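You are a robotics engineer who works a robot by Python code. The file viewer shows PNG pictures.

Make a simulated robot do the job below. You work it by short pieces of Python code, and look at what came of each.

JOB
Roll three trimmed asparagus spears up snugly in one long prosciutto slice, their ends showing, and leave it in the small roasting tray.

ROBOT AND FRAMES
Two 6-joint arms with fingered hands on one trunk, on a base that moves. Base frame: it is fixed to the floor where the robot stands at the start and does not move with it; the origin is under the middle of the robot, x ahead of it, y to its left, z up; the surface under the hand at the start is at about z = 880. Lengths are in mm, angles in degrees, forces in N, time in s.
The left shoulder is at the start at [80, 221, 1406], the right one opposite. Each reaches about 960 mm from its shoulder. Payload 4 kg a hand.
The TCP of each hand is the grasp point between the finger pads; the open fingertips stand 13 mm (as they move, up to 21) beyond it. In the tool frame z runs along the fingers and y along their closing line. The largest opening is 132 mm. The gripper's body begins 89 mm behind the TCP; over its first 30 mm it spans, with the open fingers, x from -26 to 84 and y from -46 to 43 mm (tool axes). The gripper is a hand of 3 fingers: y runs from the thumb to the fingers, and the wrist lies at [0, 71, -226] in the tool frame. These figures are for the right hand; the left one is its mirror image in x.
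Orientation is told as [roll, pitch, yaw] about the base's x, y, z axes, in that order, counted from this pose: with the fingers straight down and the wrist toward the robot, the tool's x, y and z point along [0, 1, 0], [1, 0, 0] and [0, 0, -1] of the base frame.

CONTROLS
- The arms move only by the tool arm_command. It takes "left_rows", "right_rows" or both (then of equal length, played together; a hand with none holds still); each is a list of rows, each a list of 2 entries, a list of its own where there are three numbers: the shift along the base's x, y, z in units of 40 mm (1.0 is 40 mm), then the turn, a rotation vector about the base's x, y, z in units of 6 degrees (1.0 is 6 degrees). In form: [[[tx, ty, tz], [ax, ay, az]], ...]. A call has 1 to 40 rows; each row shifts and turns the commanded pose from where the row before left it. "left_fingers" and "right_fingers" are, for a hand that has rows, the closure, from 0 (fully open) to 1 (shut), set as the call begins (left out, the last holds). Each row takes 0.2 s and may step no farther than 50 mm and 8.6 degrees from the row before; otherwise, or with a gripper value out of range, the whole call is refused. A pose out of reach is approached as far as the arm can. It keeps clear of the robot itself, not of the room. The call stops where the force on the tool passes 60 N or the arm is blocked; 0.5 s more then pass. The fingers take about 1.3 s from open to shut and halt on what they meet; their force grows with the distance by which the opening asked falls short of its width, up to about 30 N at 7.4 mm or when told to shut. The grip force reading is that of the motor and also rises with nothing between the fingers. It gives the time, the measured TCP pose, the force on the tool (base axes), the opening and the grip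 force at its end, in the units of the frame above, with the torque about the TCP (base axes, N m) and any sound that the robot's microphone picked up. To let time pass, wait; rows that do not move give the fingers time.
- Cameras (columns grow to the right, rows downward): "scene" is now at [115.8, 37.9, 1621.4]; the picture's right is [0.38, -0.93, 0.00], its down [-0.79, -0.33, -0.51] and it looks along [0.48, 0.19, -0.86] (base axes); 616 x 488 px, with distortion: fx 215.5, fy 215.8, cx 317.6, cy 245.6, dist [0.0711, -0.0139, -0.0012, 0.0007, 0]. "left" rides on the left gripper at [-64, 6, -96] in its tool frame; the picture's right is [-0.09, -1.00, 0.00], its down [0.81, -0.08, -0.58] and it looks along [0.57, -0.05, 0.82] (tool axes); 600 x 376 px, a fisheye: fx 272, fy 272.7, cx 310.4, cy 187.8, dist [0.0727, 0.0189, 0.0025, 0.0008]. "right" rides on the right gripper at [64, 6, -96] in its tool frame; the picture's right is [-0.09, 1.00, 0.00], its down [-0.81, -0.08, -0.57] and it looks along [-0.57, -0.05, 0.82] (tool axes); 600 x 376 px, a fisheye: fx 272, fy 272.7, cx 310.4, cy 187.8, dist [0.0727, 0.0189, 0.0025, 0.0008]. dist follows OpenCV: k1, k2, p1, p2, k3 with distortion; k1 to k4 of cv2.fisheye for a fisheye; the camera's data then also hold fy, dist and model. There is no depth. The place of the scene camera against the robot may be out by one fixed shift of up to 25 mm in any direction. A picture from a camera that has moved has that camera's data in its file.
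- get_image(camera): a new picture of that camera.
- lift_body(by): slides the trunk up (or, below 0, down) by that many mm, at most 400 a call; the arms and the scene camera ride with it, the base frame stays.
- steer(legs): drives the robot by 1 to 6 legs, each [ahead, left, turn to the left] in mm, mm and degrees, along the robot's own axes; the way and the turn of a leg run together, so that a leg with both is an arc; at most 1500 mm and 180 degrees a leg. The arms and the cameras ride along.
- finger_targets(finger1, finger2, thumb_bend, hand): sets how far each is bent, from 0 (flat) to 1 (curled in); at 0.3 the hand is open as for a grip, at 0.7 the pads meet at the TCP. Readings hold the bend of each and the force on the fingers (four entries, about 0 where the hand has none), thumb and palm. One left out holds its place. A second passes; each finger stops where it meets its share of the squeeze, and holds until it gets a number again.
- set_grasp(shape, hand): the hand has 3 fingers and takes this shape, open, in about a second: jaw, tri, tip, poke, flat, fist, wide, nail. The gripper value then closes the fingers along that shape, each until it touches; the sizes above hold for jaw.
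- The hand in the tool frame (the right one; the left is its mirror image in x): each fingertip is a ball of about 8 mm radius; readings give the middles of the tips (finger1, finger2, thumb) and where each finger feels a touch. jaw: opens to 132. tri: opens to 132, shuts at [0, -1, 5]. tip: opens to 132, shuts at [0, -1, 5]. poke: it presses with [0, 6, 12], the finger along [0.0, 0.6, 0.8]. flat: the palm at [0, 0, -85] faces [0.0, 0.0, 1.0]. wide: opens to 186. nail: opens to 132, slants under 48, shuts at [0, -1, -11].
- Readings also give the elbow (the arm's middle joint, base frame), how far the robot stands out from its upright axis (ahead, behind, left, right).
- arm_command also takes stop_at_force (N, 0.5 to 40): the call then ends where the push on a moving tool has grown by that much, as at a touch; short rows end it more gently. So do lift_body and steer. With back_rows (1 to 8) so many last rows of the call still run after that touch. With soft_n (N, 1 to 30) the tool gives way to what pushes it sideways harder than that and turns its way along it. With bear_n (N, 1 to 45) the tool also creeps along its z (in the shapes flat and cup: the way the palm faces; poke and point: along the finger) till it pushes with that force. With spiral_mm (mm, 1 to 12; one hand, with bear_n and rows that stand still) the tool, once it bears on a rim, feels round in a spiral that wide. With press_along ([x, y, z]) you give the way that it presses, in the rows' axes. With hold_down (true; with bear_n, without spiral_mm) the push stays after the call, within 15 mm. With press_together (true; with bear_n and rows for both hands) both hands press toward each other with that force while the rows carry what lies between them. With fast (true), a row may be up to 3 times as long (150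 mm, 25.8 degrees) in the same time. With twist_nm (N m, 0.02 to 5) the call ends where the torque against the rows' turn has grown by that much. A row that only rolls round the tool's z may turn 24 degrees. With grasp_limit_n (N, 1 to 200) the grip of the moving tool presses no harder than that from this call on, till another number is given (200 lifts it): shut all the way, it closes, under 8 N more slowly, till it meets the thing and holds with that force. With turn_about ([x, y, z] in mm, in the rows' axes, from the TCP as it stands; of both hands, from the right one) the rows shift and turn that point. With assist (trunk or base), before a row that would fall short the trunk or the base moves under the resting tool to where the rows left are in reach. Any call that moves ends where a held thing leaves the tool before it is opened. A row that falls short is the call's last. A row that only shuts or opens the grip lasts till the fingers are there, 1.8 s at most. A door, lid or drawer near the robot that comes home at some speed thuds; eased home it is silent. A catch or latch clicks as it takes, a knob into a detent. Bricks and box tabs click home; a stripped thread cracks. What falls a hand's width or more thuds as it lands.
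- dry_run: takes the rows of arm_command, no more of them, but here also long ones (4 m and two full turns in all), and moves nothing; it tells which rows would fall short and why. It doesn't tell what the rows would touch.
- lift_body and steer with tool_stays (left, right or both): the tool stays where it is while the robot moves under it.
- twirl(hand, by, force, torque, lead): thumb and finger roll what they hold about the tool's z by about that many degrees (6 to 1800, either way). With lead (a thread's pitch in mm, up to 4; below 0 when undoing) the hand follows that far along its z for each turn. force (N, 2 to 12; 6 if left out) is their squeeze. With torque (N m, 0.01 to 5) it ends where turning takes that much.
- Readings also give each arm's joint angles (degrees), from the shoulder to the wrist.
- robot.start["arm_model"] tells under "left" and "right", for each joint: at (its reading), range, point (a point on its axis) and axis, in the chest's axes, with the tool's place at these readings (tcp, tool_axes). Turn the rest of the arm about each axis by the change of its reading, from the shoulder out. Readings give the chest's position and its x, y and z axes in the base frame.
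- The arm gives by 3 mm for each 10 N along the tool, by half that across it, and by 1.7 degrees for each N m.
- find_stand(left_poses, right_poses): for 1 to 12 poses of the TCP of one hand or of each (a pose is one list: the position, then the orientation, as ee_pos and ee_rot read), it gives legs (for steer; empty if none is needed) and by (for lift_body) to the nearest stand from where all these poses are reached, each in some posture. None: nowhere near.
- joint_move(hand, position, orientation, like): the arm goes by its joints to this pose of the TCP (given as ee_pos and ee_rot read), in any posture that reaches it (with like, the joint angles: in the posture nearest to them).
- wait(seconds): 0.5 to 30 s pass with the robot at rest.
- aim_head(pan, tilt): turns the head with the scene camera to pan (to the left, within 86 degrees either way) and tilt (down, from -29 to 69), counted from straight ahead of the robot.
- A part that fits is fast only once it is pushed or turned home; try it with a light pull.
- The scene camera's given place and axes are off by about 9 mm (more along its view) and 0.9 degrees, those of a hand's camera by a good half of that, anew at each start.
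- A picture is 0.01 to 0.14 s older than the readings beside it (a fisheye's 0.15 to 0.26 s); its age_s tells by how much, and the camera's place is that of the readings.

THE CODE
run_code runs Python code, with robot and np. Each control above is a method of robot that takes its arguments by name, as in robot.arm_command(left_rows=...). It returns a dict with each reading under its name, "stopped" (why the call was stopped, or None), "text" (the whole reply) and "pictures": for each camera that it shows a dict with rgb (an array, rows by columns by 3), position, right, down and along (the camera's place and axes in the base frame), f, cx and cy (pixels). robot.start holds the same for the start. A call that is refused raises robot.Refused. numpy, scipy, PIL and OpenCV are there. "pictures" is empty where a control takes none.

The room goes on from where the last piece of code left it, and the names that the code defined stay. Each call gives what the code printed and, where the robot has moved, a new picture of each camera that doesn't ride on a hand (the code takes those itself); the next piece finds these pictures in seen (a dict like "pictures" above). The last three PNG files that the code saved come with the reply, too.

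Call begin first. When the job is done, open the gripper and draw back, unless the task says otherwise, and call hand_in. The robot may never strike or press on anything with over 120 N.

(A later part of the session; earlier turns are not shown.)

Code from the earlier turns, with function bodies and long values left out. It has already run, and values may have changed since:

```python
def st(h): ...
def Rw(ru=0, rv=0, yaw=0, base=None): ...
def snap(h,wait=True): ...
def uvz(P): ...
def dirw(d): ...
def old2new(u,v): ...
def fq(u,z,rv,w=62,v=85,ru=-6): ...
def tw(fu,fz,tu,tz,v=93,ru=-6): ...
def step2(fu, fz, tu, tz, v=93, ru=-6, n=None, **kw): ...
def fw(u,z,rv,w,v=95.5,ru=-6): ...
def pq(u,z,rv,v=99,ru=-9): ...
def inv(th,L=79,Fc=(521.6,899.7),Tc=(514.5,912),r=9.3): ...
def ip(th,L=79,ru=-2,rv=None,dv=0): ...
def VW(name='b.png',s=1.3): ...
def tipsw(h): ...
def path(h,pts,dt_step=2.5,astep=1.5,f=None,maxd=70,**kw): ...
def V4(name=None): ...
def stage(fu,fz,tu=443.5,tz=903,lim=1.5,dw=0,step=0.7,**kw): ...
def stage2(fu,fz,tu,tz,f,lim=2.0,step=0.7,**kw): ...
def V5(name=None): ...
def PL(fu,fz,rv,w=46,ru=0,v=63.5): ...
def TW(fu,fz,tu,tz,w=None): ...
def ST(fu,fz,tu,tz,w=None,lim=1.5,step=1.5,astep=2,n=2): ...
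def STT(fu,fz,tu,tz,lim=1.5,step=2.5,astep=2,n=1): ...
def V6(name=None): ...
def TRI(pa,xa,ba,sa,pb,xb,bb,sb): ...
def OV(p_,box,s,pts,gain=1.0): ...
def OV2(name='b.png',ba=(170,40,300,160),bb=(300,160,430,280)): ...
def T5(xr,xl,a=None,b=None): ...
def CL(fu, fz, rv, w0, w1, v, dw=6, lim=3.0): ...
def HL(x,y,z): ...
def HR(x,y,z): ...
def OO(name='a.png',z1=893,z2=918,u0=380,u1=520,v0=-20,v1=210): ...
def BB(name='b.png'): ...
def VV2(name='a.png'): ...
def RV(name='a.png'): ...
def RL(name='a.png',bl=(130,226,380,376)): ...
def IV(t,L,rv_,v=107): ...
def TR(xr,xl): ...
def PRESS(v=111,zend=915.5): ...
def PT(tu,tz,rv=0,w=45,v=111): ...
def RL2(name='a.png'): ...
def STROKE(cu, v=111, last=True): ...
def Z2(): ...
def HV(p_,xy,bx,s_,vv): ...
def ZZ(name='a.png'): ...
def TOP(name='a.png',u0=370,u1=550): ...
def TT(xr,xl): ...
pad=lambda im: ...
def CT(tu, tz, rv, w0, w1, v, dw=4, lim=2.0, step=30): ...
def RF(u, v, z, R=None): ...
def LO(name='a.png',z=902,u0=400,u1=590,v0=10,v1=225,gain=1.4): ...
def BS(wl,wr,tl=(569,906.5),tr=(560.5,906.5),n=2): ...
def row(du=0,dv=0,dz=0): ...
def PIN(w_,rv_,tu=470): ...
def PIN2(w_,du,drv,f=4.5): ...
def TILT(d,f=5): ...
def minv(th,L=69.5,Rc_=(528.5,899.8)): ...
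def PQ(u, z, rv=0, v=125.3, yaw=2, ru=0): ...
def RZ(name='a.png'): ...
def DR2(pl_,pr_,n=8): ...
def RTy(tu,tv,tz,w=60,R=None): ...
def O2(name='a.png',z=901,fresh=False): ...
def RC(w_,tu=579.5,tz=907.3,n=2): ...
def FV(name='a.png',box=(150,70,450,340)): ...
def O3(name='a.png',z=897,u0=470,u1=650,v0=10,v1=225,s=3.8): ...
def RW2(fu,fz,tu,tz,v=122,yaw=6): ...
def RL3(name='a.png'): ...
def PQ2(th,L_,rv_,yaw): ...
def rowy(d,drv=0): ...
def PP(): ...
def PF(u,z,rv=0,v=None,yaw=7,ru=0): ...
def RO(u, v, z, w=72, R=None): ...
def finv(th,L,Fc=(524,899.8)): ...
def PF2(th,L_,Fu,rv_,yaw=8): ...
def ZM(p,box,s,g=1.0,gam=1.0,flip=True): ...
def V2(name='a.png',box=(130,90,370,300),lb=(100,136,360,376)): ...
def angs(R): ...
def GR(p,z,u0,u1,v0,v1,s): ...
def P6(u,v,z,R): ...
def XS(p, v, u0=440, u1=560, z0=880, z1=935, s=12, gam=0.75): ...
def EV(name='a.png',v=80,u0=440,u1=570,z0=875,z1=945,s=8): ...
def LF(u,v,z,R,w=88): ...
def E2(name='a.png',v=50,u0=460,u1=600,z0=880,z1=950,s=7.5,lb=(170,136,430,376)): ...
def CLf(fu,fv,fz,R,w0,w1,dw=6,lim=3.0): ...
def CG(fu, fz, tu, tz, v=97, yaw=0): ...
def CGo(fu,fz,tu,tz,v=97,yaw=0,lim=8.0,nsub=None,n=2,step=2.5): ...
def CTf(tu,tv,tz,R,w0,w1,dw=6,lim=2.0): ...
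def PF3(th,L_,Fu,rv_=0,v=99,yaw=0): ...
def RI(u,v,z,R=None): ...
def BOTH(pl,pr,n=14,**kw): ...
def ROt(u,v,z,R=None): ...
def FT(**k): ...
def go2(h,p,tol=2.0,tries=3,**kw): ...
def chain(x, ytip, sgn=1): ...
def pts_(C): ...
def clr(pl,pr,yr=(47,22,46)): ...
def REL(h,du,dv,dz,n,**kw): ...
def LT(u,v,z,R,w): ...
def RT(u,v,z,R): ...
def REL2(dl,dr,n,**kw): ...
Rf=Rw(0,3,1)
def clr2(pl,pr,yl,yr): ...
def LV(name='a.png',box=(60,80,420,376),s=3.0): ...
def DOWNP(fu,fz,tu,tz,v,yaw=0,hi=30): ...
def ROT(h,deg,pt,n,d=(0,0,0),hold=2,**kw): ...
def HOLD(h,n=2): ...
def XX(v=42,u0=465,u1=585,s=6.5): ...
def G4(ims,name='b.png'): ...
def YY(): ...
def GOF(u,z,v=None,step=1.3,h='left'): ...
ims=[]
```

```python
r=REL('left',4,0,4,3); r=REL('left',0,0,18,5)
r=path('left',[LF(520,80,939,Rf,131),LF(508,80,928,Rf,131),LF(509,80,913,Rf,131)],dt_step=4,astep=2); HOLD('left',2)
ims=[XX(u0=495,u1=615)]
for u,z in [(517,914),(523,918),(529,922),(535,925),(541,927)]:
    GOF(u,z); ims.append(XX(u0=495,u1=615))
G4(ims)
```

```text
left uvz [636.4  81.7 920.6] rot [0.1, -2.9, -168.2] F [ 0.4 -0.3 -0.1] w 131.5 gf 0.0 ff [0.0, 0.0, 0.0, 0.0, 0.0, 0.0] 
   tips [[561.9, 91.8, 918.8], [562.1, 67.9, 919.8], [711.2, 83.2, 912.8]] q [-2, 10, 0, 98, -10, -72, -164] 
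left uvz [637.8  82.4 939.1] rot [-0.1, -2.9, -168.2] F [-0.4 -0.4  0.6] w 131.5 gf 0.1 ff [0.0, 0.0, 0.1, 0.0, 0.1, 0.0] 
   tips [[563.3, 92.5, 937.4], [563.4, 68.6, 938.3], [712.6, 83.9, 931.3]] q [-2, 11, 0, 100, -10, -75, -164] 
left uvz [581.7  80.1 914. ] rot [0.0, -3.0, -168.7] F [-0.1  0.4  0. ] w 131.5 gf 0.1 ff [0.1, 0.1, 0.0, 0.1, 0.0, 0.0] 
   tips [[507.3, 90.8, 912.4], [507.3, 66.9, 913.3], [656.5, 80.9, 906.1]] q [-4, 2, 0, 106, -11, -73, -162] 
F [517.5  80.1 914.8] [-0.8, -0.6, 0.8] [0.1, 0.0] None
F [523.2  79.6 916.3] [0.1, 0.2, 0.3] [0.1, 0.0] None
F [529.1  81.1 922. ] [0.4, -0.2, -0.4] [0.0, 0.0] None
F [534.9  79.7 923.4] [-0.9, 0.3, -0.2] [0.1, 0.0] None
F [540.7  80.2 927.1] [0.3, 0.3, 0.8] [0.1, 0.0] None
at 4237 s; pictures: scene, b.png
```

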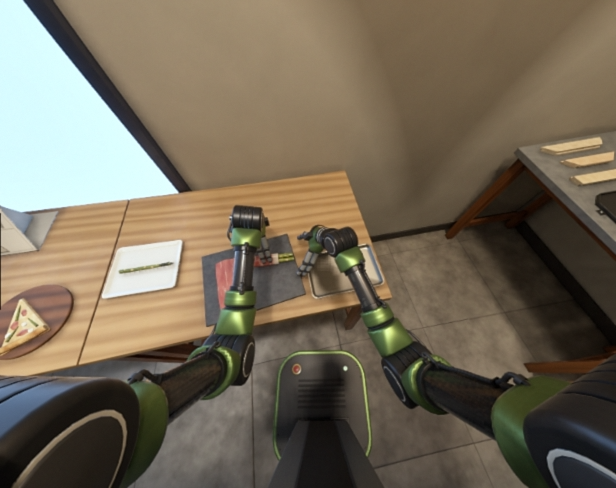

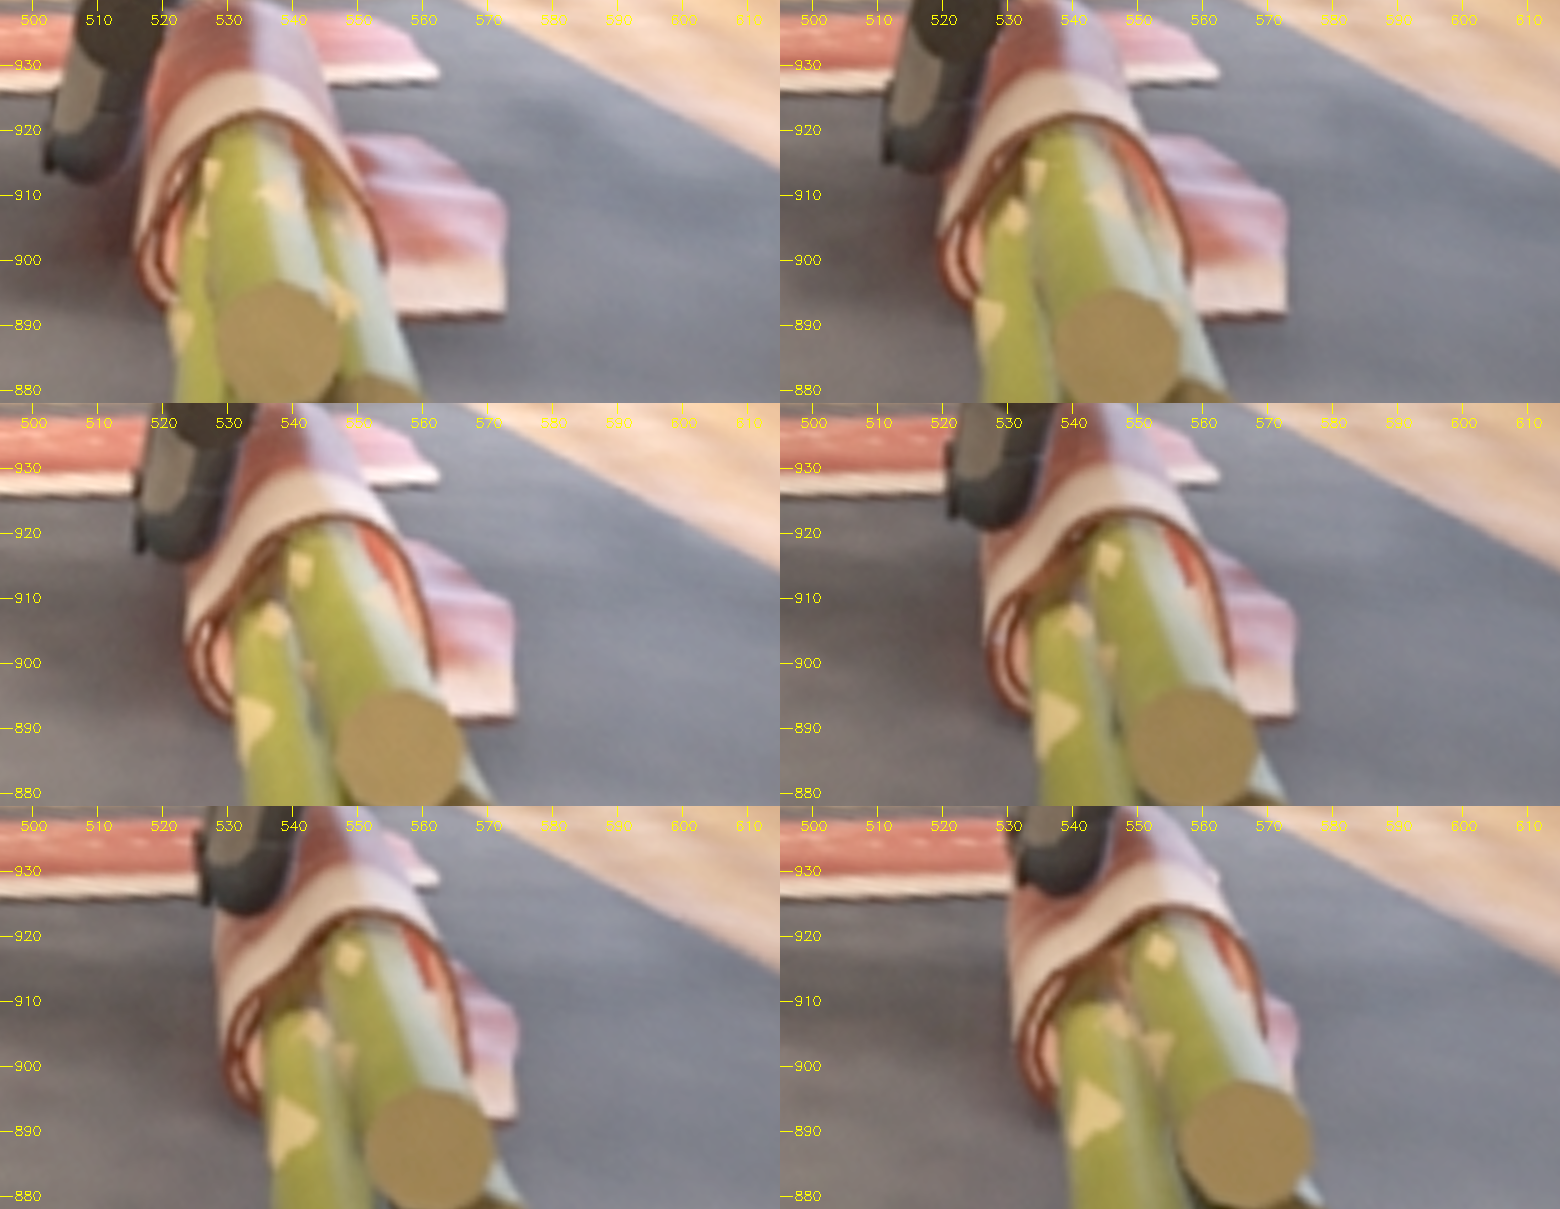

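```python
Rg=Rw(0,-4,1)
r=REL('left',-8,0,2,4)
r=path('left',[LF(518,78,922,Rg,131),LF(517,78,903.5,Rg,131)],dt_step=2.5,astep=2); HOLD('left',2); st('left')
r=REL2((0,0,0),(30,0,0),8); HOLD('right',1)
ims=[XX(u0=505,u1=625)]
for u,z in [(526,904),(532,908),(538,913)]:
    GOF(u,z); ims.append(XX(u0=505,u1=625))
G4(ims)
```

```text
left uvz [607.9  79.3 930.3] rot [0.0, -3.0, -168.7] F [ 0.2 -0.9  0.3] w 131.3 gf 0.1 ff [0.0, 0.0, 0.1, 0.0, 0.1, 0.0] 
   tips [[533.5, 90.1, 928.7], [532.9, 65.8, 928.5], [682.7, 80.1, 922.4]] q [-4, 6, 0, 104, -10, -75, -164] 
left uvz [590.3  80.9 915.2] rot [0.0, 3.7, -168.6] F [-0.1 -0.4 -1. ] w 131.3 gf 0.0 ff [0.0, 0.0, 0.0, 0.0, 0.1, 0.0] 
   tips [[516.6, 91.6, 904.9], [516.1, 67.3, 904.7], [665.5, 81.9, 916.1]] q [-5, -1, 0, 108, -14, -66, -160] 
left uvz [590.2  80.9 915.1] rot [0.0, 3.7, -168.6] F [-1.   0.3 -0.5] w 131.3 gf 0.0 ff [0.0, 0.1, 0.0, 0.0, 0.0, 0.0] 
   tips [[516.4, 91.5, 904.8], [515.9, 67.2, 904.6], [665.4, 81.8, 916.0]] q [-5, -1, 0, 108, -14, -66, -160] 
left uvz [590.3  80.9 915.1] rot [0.0, 3.7, -168.6] F [-0.3  0.5 -0.4] w 131.3 gf 0.1 ff [0.0, 0.1, 0.1, 0.0, 0.0, 0.1] 
   tips [[516.6, 91.6, 904.8], [516.1, 67.3, 904.6], [665.5, 81.9, 916.0]] q [-5, -1, 0, 108, -14, -66, -160] 
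right uvz [565.2 -45.  932.1] rot [-32.8, 0.2, -177.4] F [-0.4 -0.2 -0.5] w 134.3 gf 0.0 ff [0.0, 0.1, 0.0, 0.1, 0.0, 0.1] 
   tips [[490.5, -41.9, 920.3], [494.2, -21.7, 934.0], [639.2, -52.8, 929.1]] q [-23, 8, 0, 96, 13, -55, -152] 
F [526.2  82.  904.1] [-0.1, 0.3, 0.6] [0.1, 0.1] None
F [531.2  79.7 907.4] [-0.4, -0.2, 0.6] [0.0, 0.0] None
F [537.7  79.9 912.8] [-0.6, -0.7, 0.1] [0.0, 0.1] None
at 4253 s; pictures: scene, b.png
```

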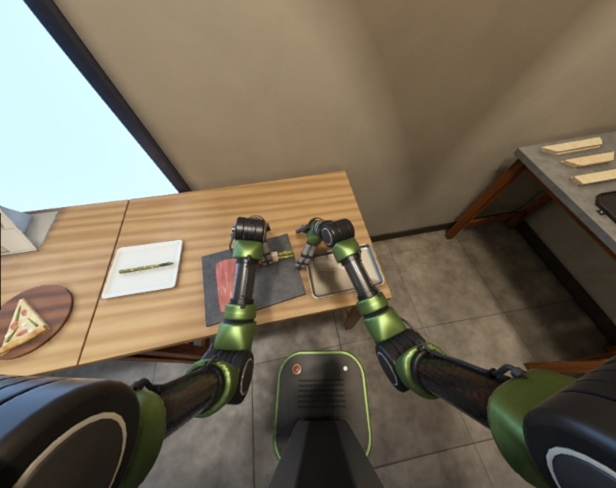

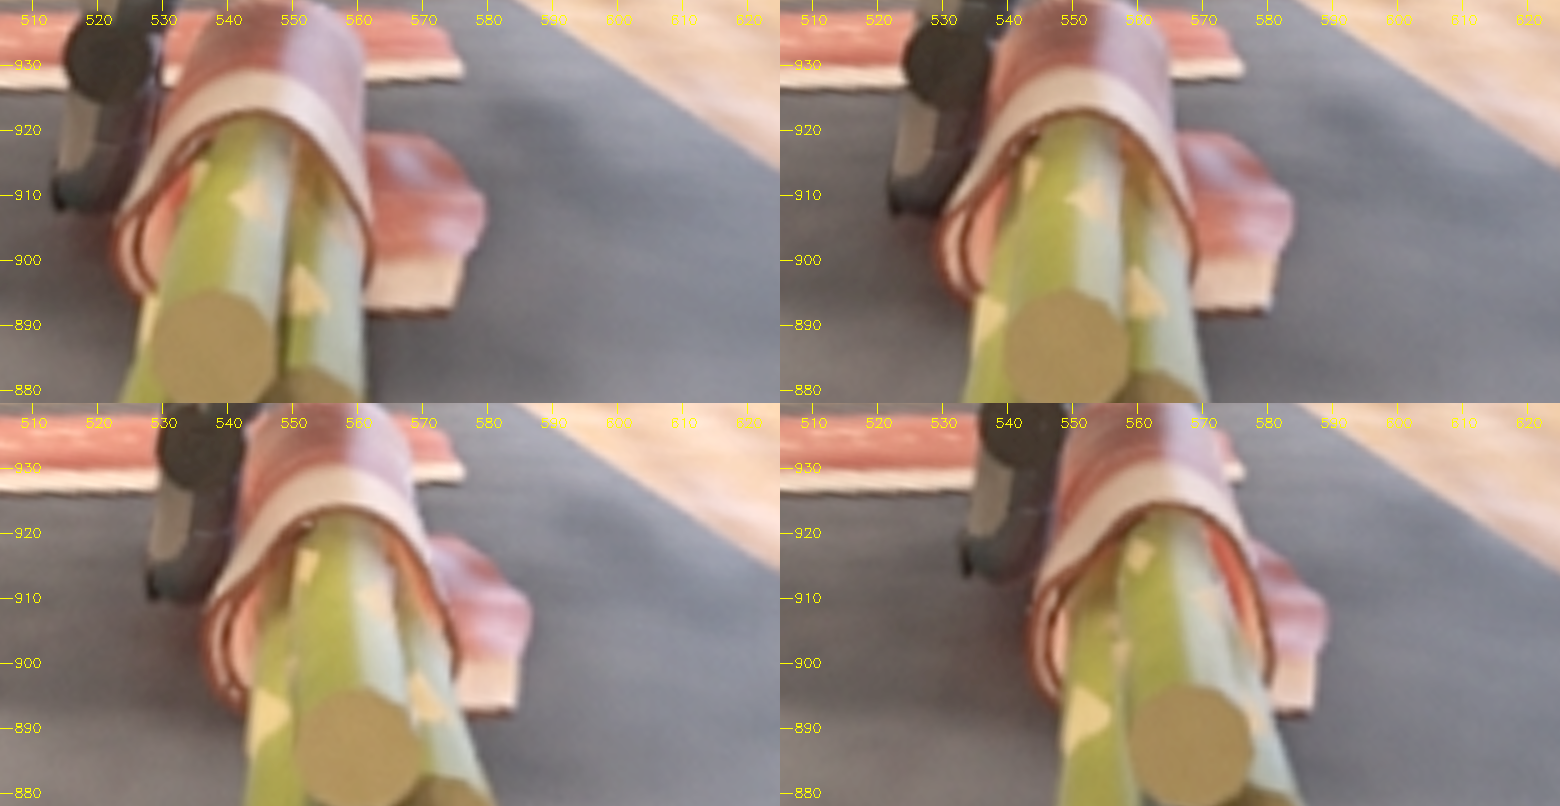

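```python
r=REL('left',-6,0,2,4); r=REL('left',0,0,24,8); HOLD('left',1)
ims=[XX(u0=510,u1=630),XS(snap('right'),-12,510,630,878,940,6.5)]; G4(ims)
r=path('left',[LF(563,80,940,Rf,131)],dt_step=4,astep=2); HOLD('left',1)
O3('a.png',z=905,u0=510,u1=630,v0=-30,v1=190,s=3.4)
```

```text
left uvz [606.2  81.5 925.6] rot [0.0, 3.7, -168.7] F [-1.3  0.3  0. ] w 131.3 gf 0.1 ff [0.0, 0.1, 0.1, 0.0, 0.0, 0.0] 
   tips [[532.4, 92.2, 915.3], [533.1, 68.0, 916.0], [681.4, 82.3, 926.5]] q [-5, 2, 0, 107, -14, -67, -162] 
left uvz [605.7  80.8 949.2] rot [0.0, 3.7, -168.7] F [-0.3 -0.5  0. ] w 131.3 gf 0.0 ff [0.0, 0.0, 0.0, 0.0, 0.0, 0.0] 
   tips [[531.9, 91.6, 938.9], [532.6, 67.4, 939.6], [680.9, 81.7, 950.1]] q [-5, 3, 0, 110, -13, -71, -162] 
left uvz [638.2  82.1 940.5] rot [0.0, -2.9, -168.4] F [-0.7 -1.3  0.3] w 131.3 gf 0.0 ff [0.0, 0.0, 0.1, 0.0, 0.1, 0.0] 
   tips [[563.7, 92.5, 938.8], [564.6, 68.3, 939.3], [713.0, 83.4, 932.7]] q [-2, 11, 0, 100, -10, -75, -164] 
at 4261 s; pictures: scene, b.png, a.png
```

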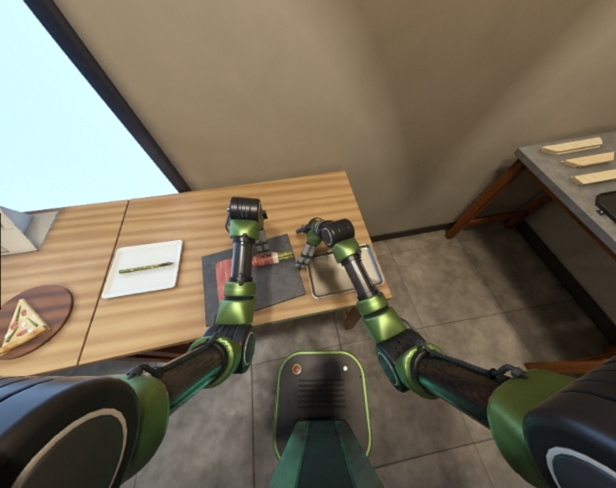

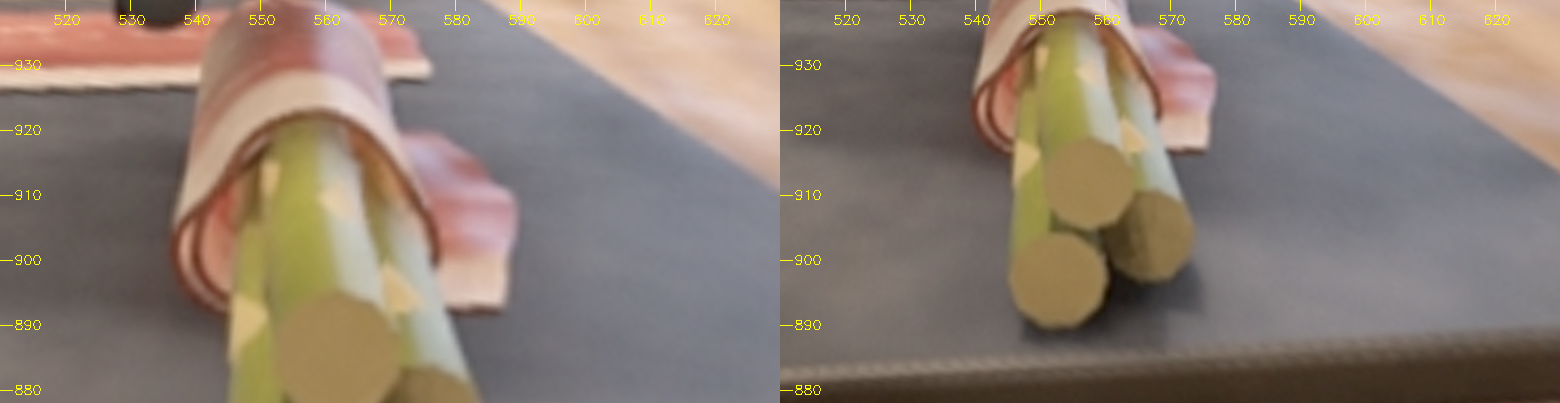

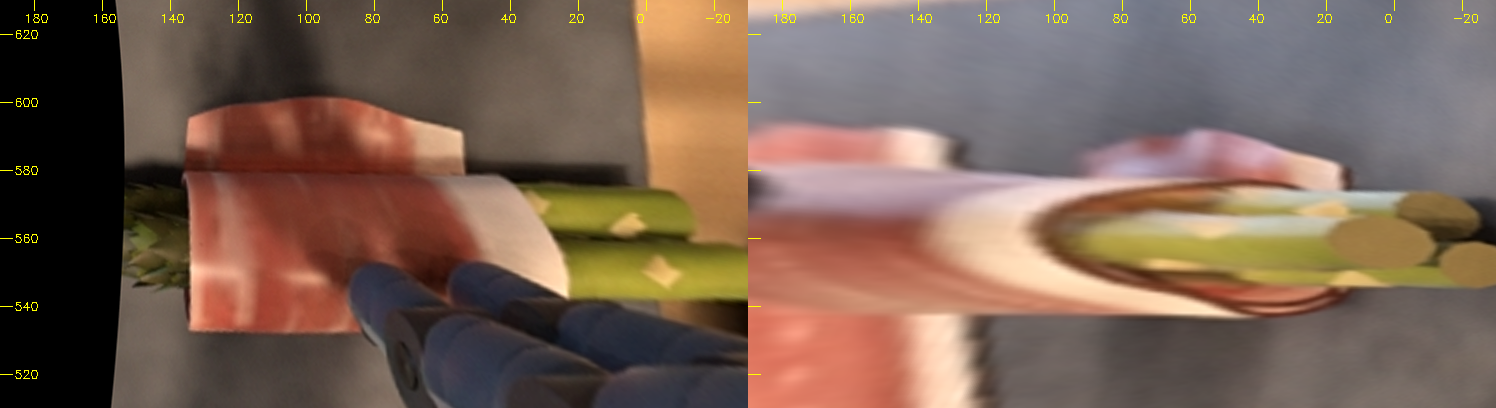

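```python
r=REL('left',-1,0,-7,5); HOLD('left',1)
for k in range(4):
    r=REL('left',0,0,-1.2,1); r=HOLD('left',3); fz=r['left_ft_force'][2]; print(fz)
    if fz>1.2: break
ims=[XX(u0=520,u1=640)]
for du,dz in [(5,-0.9),(5,-1.5),(5,-2.0)]:
    r=REL('left',du,0,dz,4); HOLD('left',1); ims.append(XX(u0=520,u1=640))
G4(ims)
```

```text
left uvz [635.6  82.9 935.2] rot [0.0, -2.9, -168.3] F [0.1 1.  1.1] w 131.3 gf 0.1 ff [0.0, 0.1, 0.0, 0.1, 0.0, 0.0] 
   tips [[561.1, 93.1, 933.5], [562.1, 69.0, 934.0], [710.4, 84.3, 927.4]] q [-2, 10, 0, 100, -10, -74, -164] 
left uvz [637.6  81.8 932.2] rot [-0.1, -3.0, -168.3] F [-0.3 -0.5  0.5] w 131.2 gf 0.0 ff [0.0, 0.0, 0.0, 0.0, 0.0, 0.0] 
   tips [[563.1, 92.1, 930.6], [564.0, 67.9, 931.1], [712.4, 83.2, 924.3]] q [-2, 10, 0, 99, -10, -74, -164] 
2.1
left uvz [641.5  81.2 931.7] rot [0.0, -2.9, -168.3] F [0.7 0.3 0.9] w 131.0 gf 0.1 ff [0.1, 0.0, 0.0, 0.0, 0.1, 0.0] 
   tips [[567.1, 91.9, 931.2], [568.3, 67.4, 930.6], [716.3, 82.6, 923.9]] q [-2, 11, 0, 98, -10, -74, -164] 
left uvz [646.1  82.5 930. ] rot [0.0, -3.0, -168.4] F [ 1.1 -0.4  1.8] w 131.9 gf 0.0 ff [0.0, 0.0, 0.0, 0.0, 0.1, 0.1] 
   tips [[570.6, 92.5, 929.1], [572.8, 68.8, 929.0], [720.9, 83.7, 922.1]] q [-2, 12, 0, 97, -10, -73, -164] 
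left uvz [652.6  82.7 928.6] rot [0.0, -2.9, -168.3] F [ 0.1 -0.2 -0.3] w 130.8 gf 0.0 ff [0.1, 0.0, 0.1, 0.0, 0.0, 0.0] 
   tips [[578.6, 93.7, 926.8], [579.3, 68.9, 927.5], [727.4, 84.1, 920.8]] q [-2, 12, 0, 96, -10, -72, -164]
at 4274 s; pictures: scene, b.png
```

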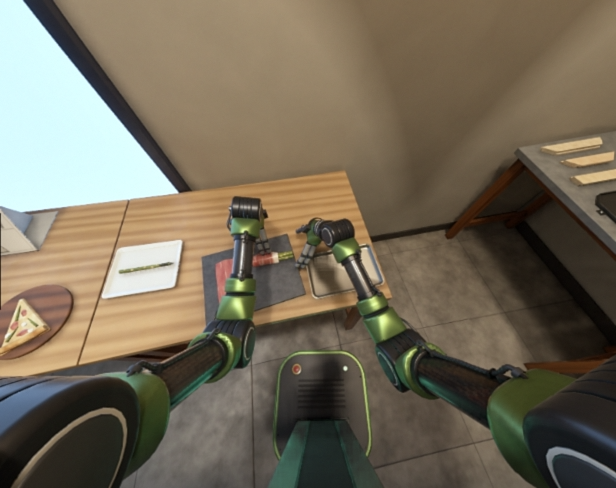

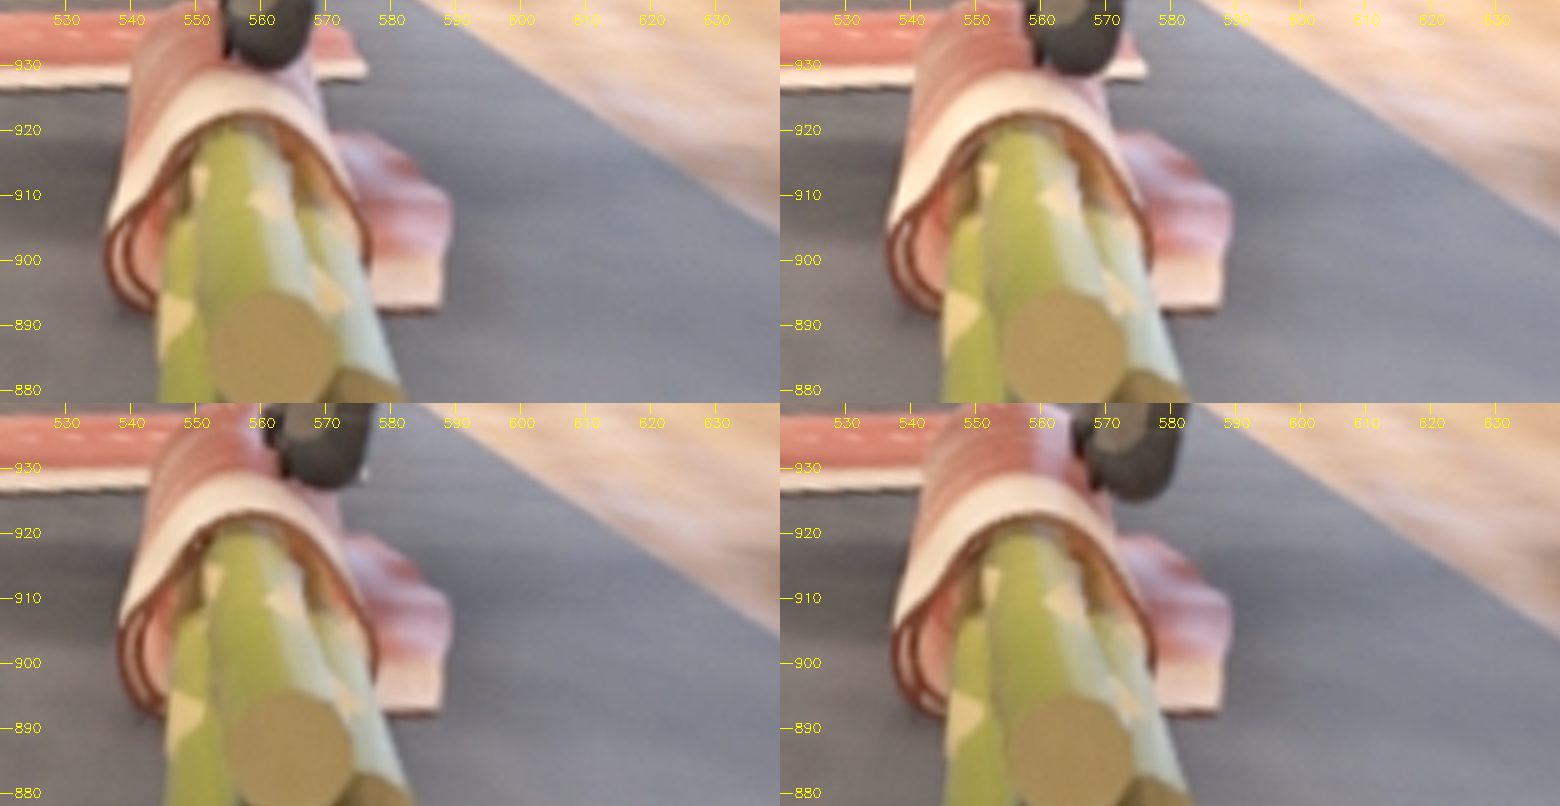

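```python
r=REL('left',0,0,10,4)
r=path('left',[LF(545,80,937,Rf,131),LF(541,80,927,Rf,131)],dt_step=3,astep=2); HOLD('left',1)
ims=[]
for u,z in [(549,926.5),(556,927.5),(563,928),(570,928),(577,927.8),(584,927.5)]:
    GOF(u,z); ims.append(XX(u0=525,u1=645))
G4(ims)
```

```text
left uvz [651.9  83.2 938.1] rot [0.0, -2.8, -168.3] F [ 0.7  0.5 -0.6] w 131.2 gf 0.0 ff [0.0, 0.1, 0.0, 0.0, 0.1, 0.0] 
   tips [[577.9, 94.5, 936.6], [578.6, 69.3, 936.9], [726.7, 84.5, 930.4]] q [-2, 13, 0, 97, -10, -74, -165] 
left uvz [614.   79.9 928. ] rot [-0.1, -3.4, -168.4] F [0.3 0.  0.6] w 131.2 gf 0.0 ff [0.1, 0.0, 0.0, 0.0, 0.0, 0.1] 
   tips [[540.1, 91.4, 927.3], [540.7, 66.2, 927.5], [688.7, 81.1, 919.6]] q [-3, 7, 0, 103, -11, -75, -163] 
F [548.2  79.5 926.5] [-1.1, 0.4, 0.1] [0.0, 0.1] None
F [555.9  78.9 927.8] [-0.8, 0.5, -0.1] [0.0, 0.0] None
F [561.4  76.7 927.1] [-1.1, 0.1, 2.4] [0.0, 0.0] None
F [570.9  77.5 927.7] [0.5, 0.4, 1.3] [0.0, 0.0] None
F [578.   77.4 928.8] [-0.1, 0.5, 0.4] [0.0, 0.0] None
F [583.3  76.8 927.2] [-1.1, 0.2, 1.2] [0.0, 0.1] None
at 4295 s; pictures: scene, b.png
```

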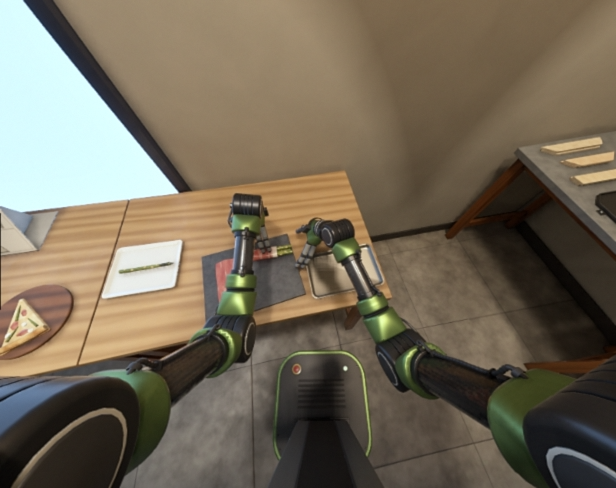

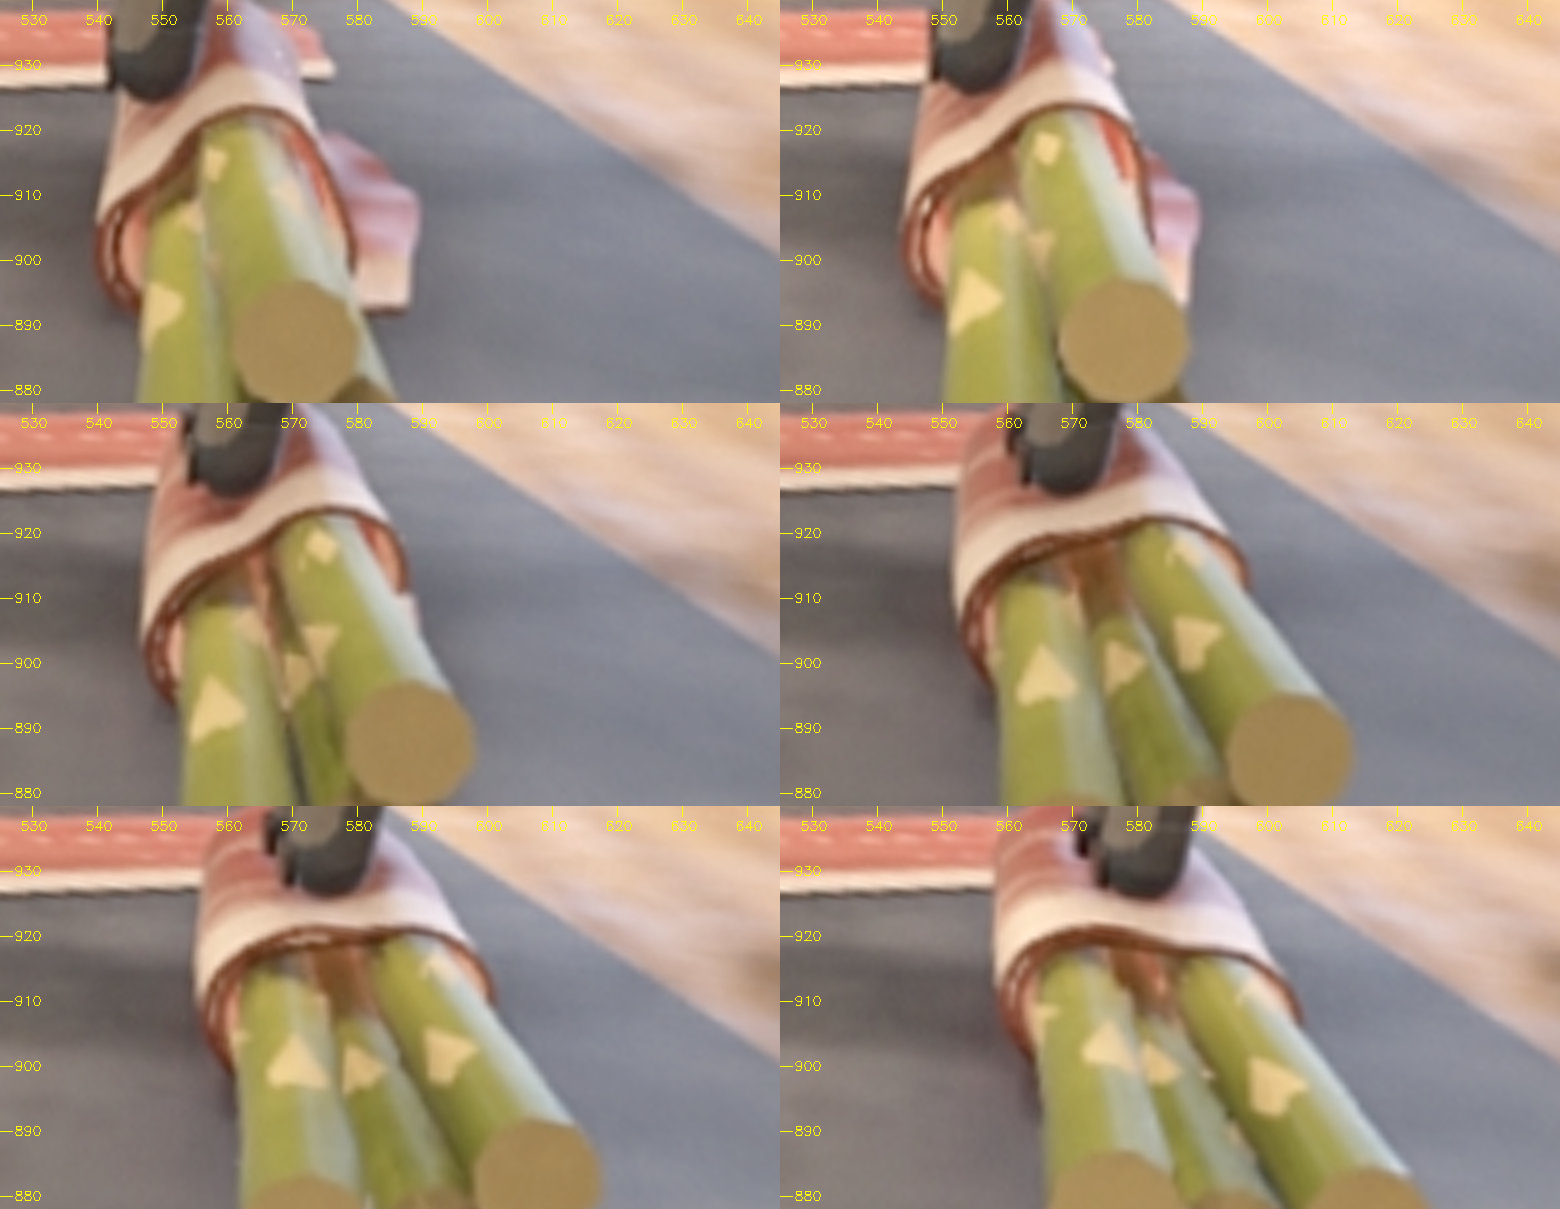

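```python
ims=[]
r=REL2((0,0,0),(22,0,0),6)
for u,z in [(589,926.5),(595,925.5),(601,923.5),(606,921),(611,918.5),(615,917)]:
    GOF(u,z); ims.append(XX(u0=535,u1=655))
G4(ims)
```

```text
left uvz [657.8  78.3 927.6] rot [0.0, -3.3, -168.2] F [-0.7 -0.1  1.1] w 131.9 gf 0.1 ff [0.0, 0.1, 0.0, 0.0, 0.0, 0.0] 
   tips [[584.9, 88.6, 926.4], [584.1, 64.3, 927.1], [732.5, 79.8, 919.3]] q [-2, 14, 0, 94, -10, -73, -164] 
right uvz [587.7 -45.  932.3] rot [-32.8, 0.2, -177.5] F [-1.   0.4 -0.4] w 134.3 gf 0.1 ff [0.1, 0.0, 0.1, 0.0, 0.1, 0.0] 
   tips [[513.1, -41.8, 920.5], [516.8, -21.6, 934.2], [661.8, -52.9, 929.3]] q [-23, 11, 0, 92, 14, -54, -153] 
F [588.7  76.1 928. ] [-0.2, -0.5, -0.1] [0.0, 0.0] None
F [595.3  77.9 924.1] [0.1, 0.0, 1.1] [0.0, 0.1] None
F [601.6  78.  923.1] [-0.5, 1.3, 0.8] [0.1, 0.0] None
F [603.9  76.  921.9] [0.3, 0.8, 0.5] [0.1, 0.0] None
F [612.   77.2 918.3] [-0.4, 0.1, 1.6] [0.0, 0.1] None
F [614.9  76.9 915.4] [0.2, 0.3, 1.6] [0.1, 0.1] None
at 4315 s; pictures: scene, b.png
```

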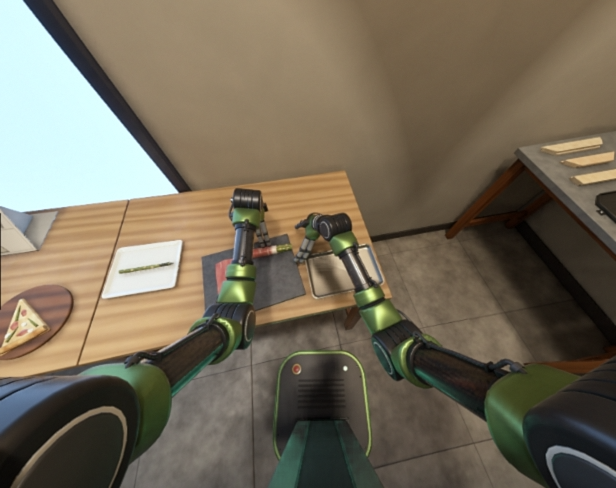

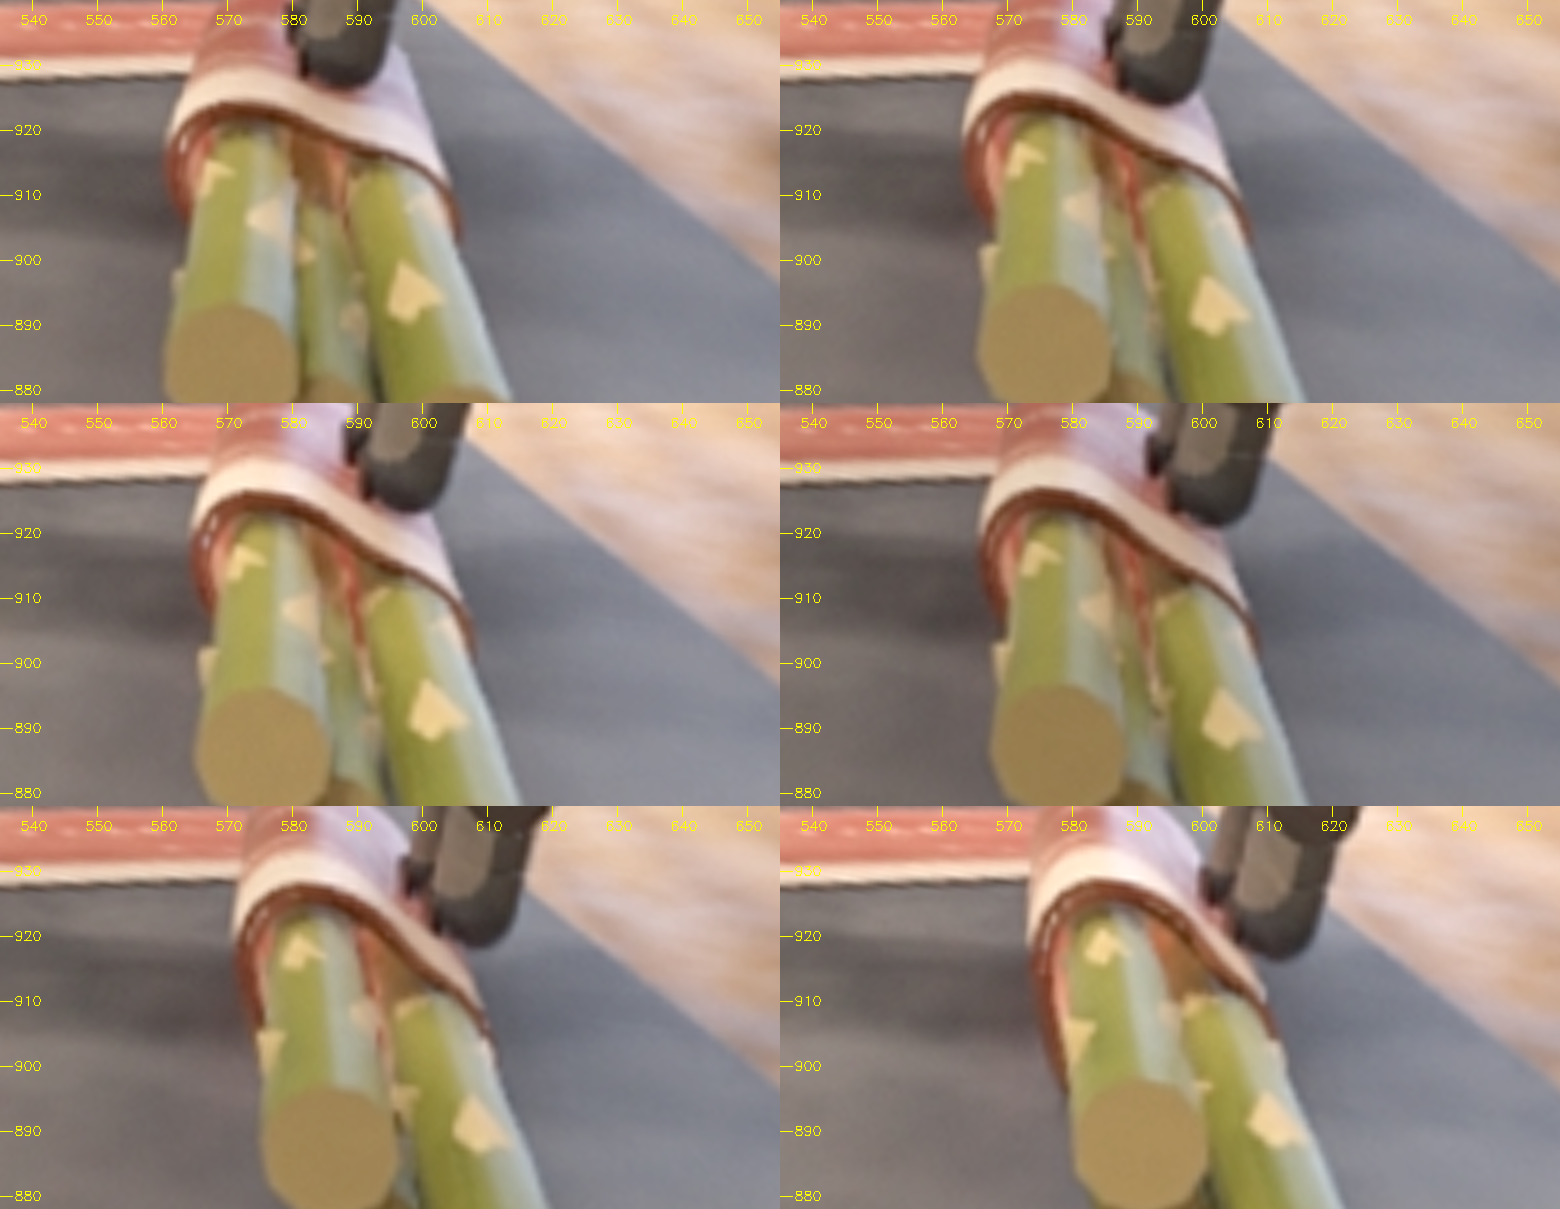

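```python
ims=[]
for du,dz in [(3,-1.5),(3,-1.5)]:
    r=REL('left',du,0,dz,4); HOLD('left',1); ims.append(XX(u0=535,u1=655))
ims.append(XS(snap('right'),-12,535,655,878,940,6.5))
G4(ims)
```

```text
left uvz [691.4  79.3 915.9] rot [-0.2, -3.3, -168.4] F [0.6 0.6 0.4] w 131.3 gf 0.1 ff [0.0, 0.0, 0.0, 0.0, 0.1, 0.1] 
   tips [[617.1, 89.4, 915.3], [618.3, 66.0, 915.0], [766.1, 80.5, 907.6]] q [-1, 18, 0, 86, -10, -68, -165] 
left uvz [694.1  78.7 915.2] rot [-0.1, -3.5, -168.4] F [-0.1 -0.1  1.9] w 131.9 gf 0.1 ff [0.0, 0.0, 0.0, 0.1, 0.0, 0.0] 
   tips [[619.9, 88.8, 914.8], [621.0, 65.4, 914.6], [768.9, 79.9, 906.6]] q [-1, 19, 0, 85, -10, -68, -165]
at 4322 s; pictures: scene, b.png
```

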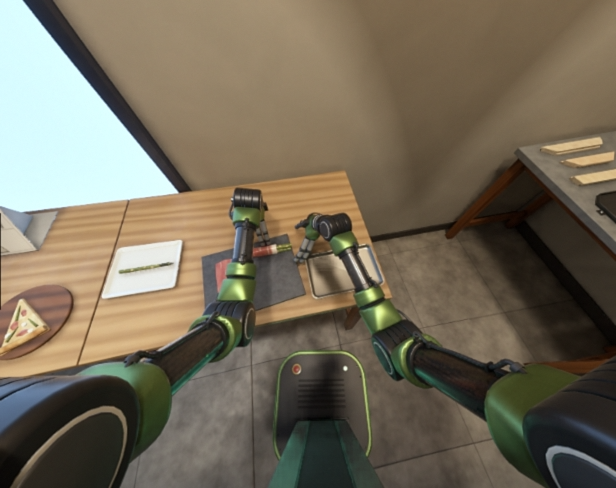

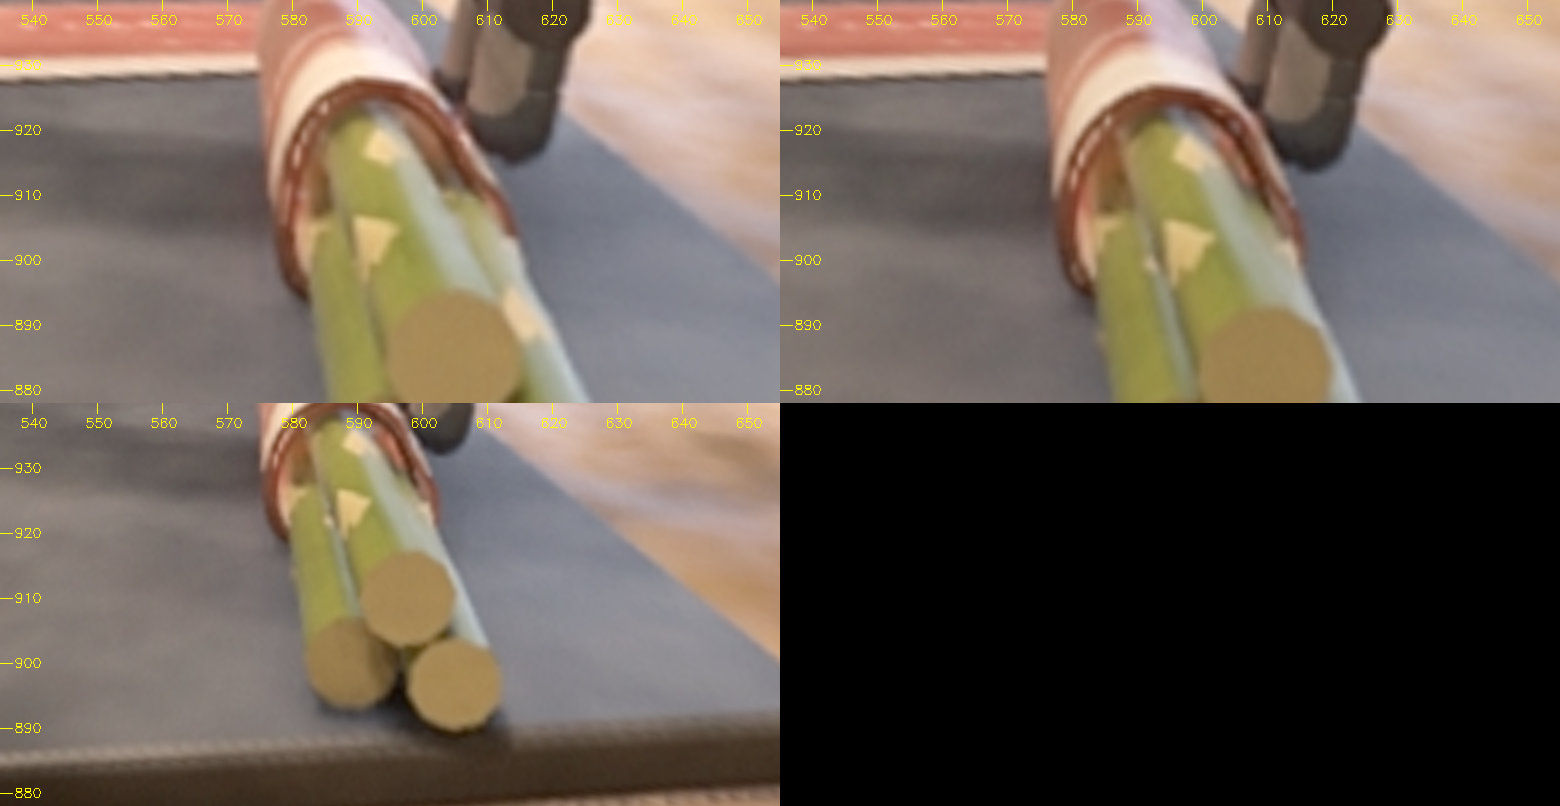

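```python
r=REL('left',4,0,3,3); r=REL('left',0,0,28,7)
r=path('left',[(645,72,952,Rw(0,0,1)),(597,72,955,Rw(0,0,1))],dt_step=5,astep=2); HOLD('left',2); st('left')
r=REL('right',8,0,0,3); HOLD('right',2)
O3('a.png',z=905,u0=540,u1=660,v0=-40,v1=190,s=3.4)
E2('b.png',v=42,u0=540,u1=660)
```

```text
left uvz [698.   79.  916.2] rot [0.0, -3.3, -168.3] F [-0.1  0.3  0.2] w 131.8 gf 0.0 ff [0.0, 0.1, 0.1, 0.0, 0.1, 0.0] 
   tips [[623.7, 88.9, 915.6], [623.7, 65.1, 915.5], [772.7, 80.3, 907.9]] q [-1, 19, 0, 84, -10, -68, -165] 
left uvz [697.7  77.7 945.6] rot [0.0, -3.3, -168.3] F [-0.1  0.4 -0.4] w 131.9 gf 0.0 ff [0.1, 0.0, 0.0, 0.1, 0.0, 0.0] 
   tips [[623.4, 87.7, 945.0], [623.4, 63.8, 944.9], [772.5, 79.1, 937.3]] q [-1, 20, 0, 88, -9, -72, -165] 
left uvz [597.6  71.4 954.4] rot [0.1, 0.3, -168.7] F [-0.1  0.8  0.1] w 131.9 gf 0.0 ff [0.0, 0.0, 0.0, 0.0, 0.0, 0.0] 
   tips [[523.6, 81.9, 949.1], [523.4, 58.1, 949.0], [672.7, 72.3, 950.8]] q [-6, 4, 0, 110, -12, -76, -162] 
left uvz [597.6  71.8 954.4] rot [0.1, 0.3, -168.7] F [ 0.3 -0.7  0.2] w 131.9 gf 0.1 ff [0.0, 0.0, 0.0, 0.0, 0.0, 0.0] 
   tips [[523.5, 82.2, 949.1], [523.4, 58.4, 949.0], [672.7, 72.6, 950.8]] q [-6, 4, 0, 110, -12, -76, -162] 
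right uvz [594.7 -46.1 932.5] rot [-32.8, 0.2, -177.5] F [ 0.3 -0.2 -0.8] w 134.3 gf 0.1 ff [0.1, 0.0, 0.0, 0.1, 0.0, 0.0] 
   tips [[520.1, -42.9, 920.7], [523.8, -22.7, 934.4], [668.8, -54.0, 929.5]] q [-23, 12, 0, 90, 14, -54, -153] 
at 4333 s; pictures: scene, a.png, b.png
```

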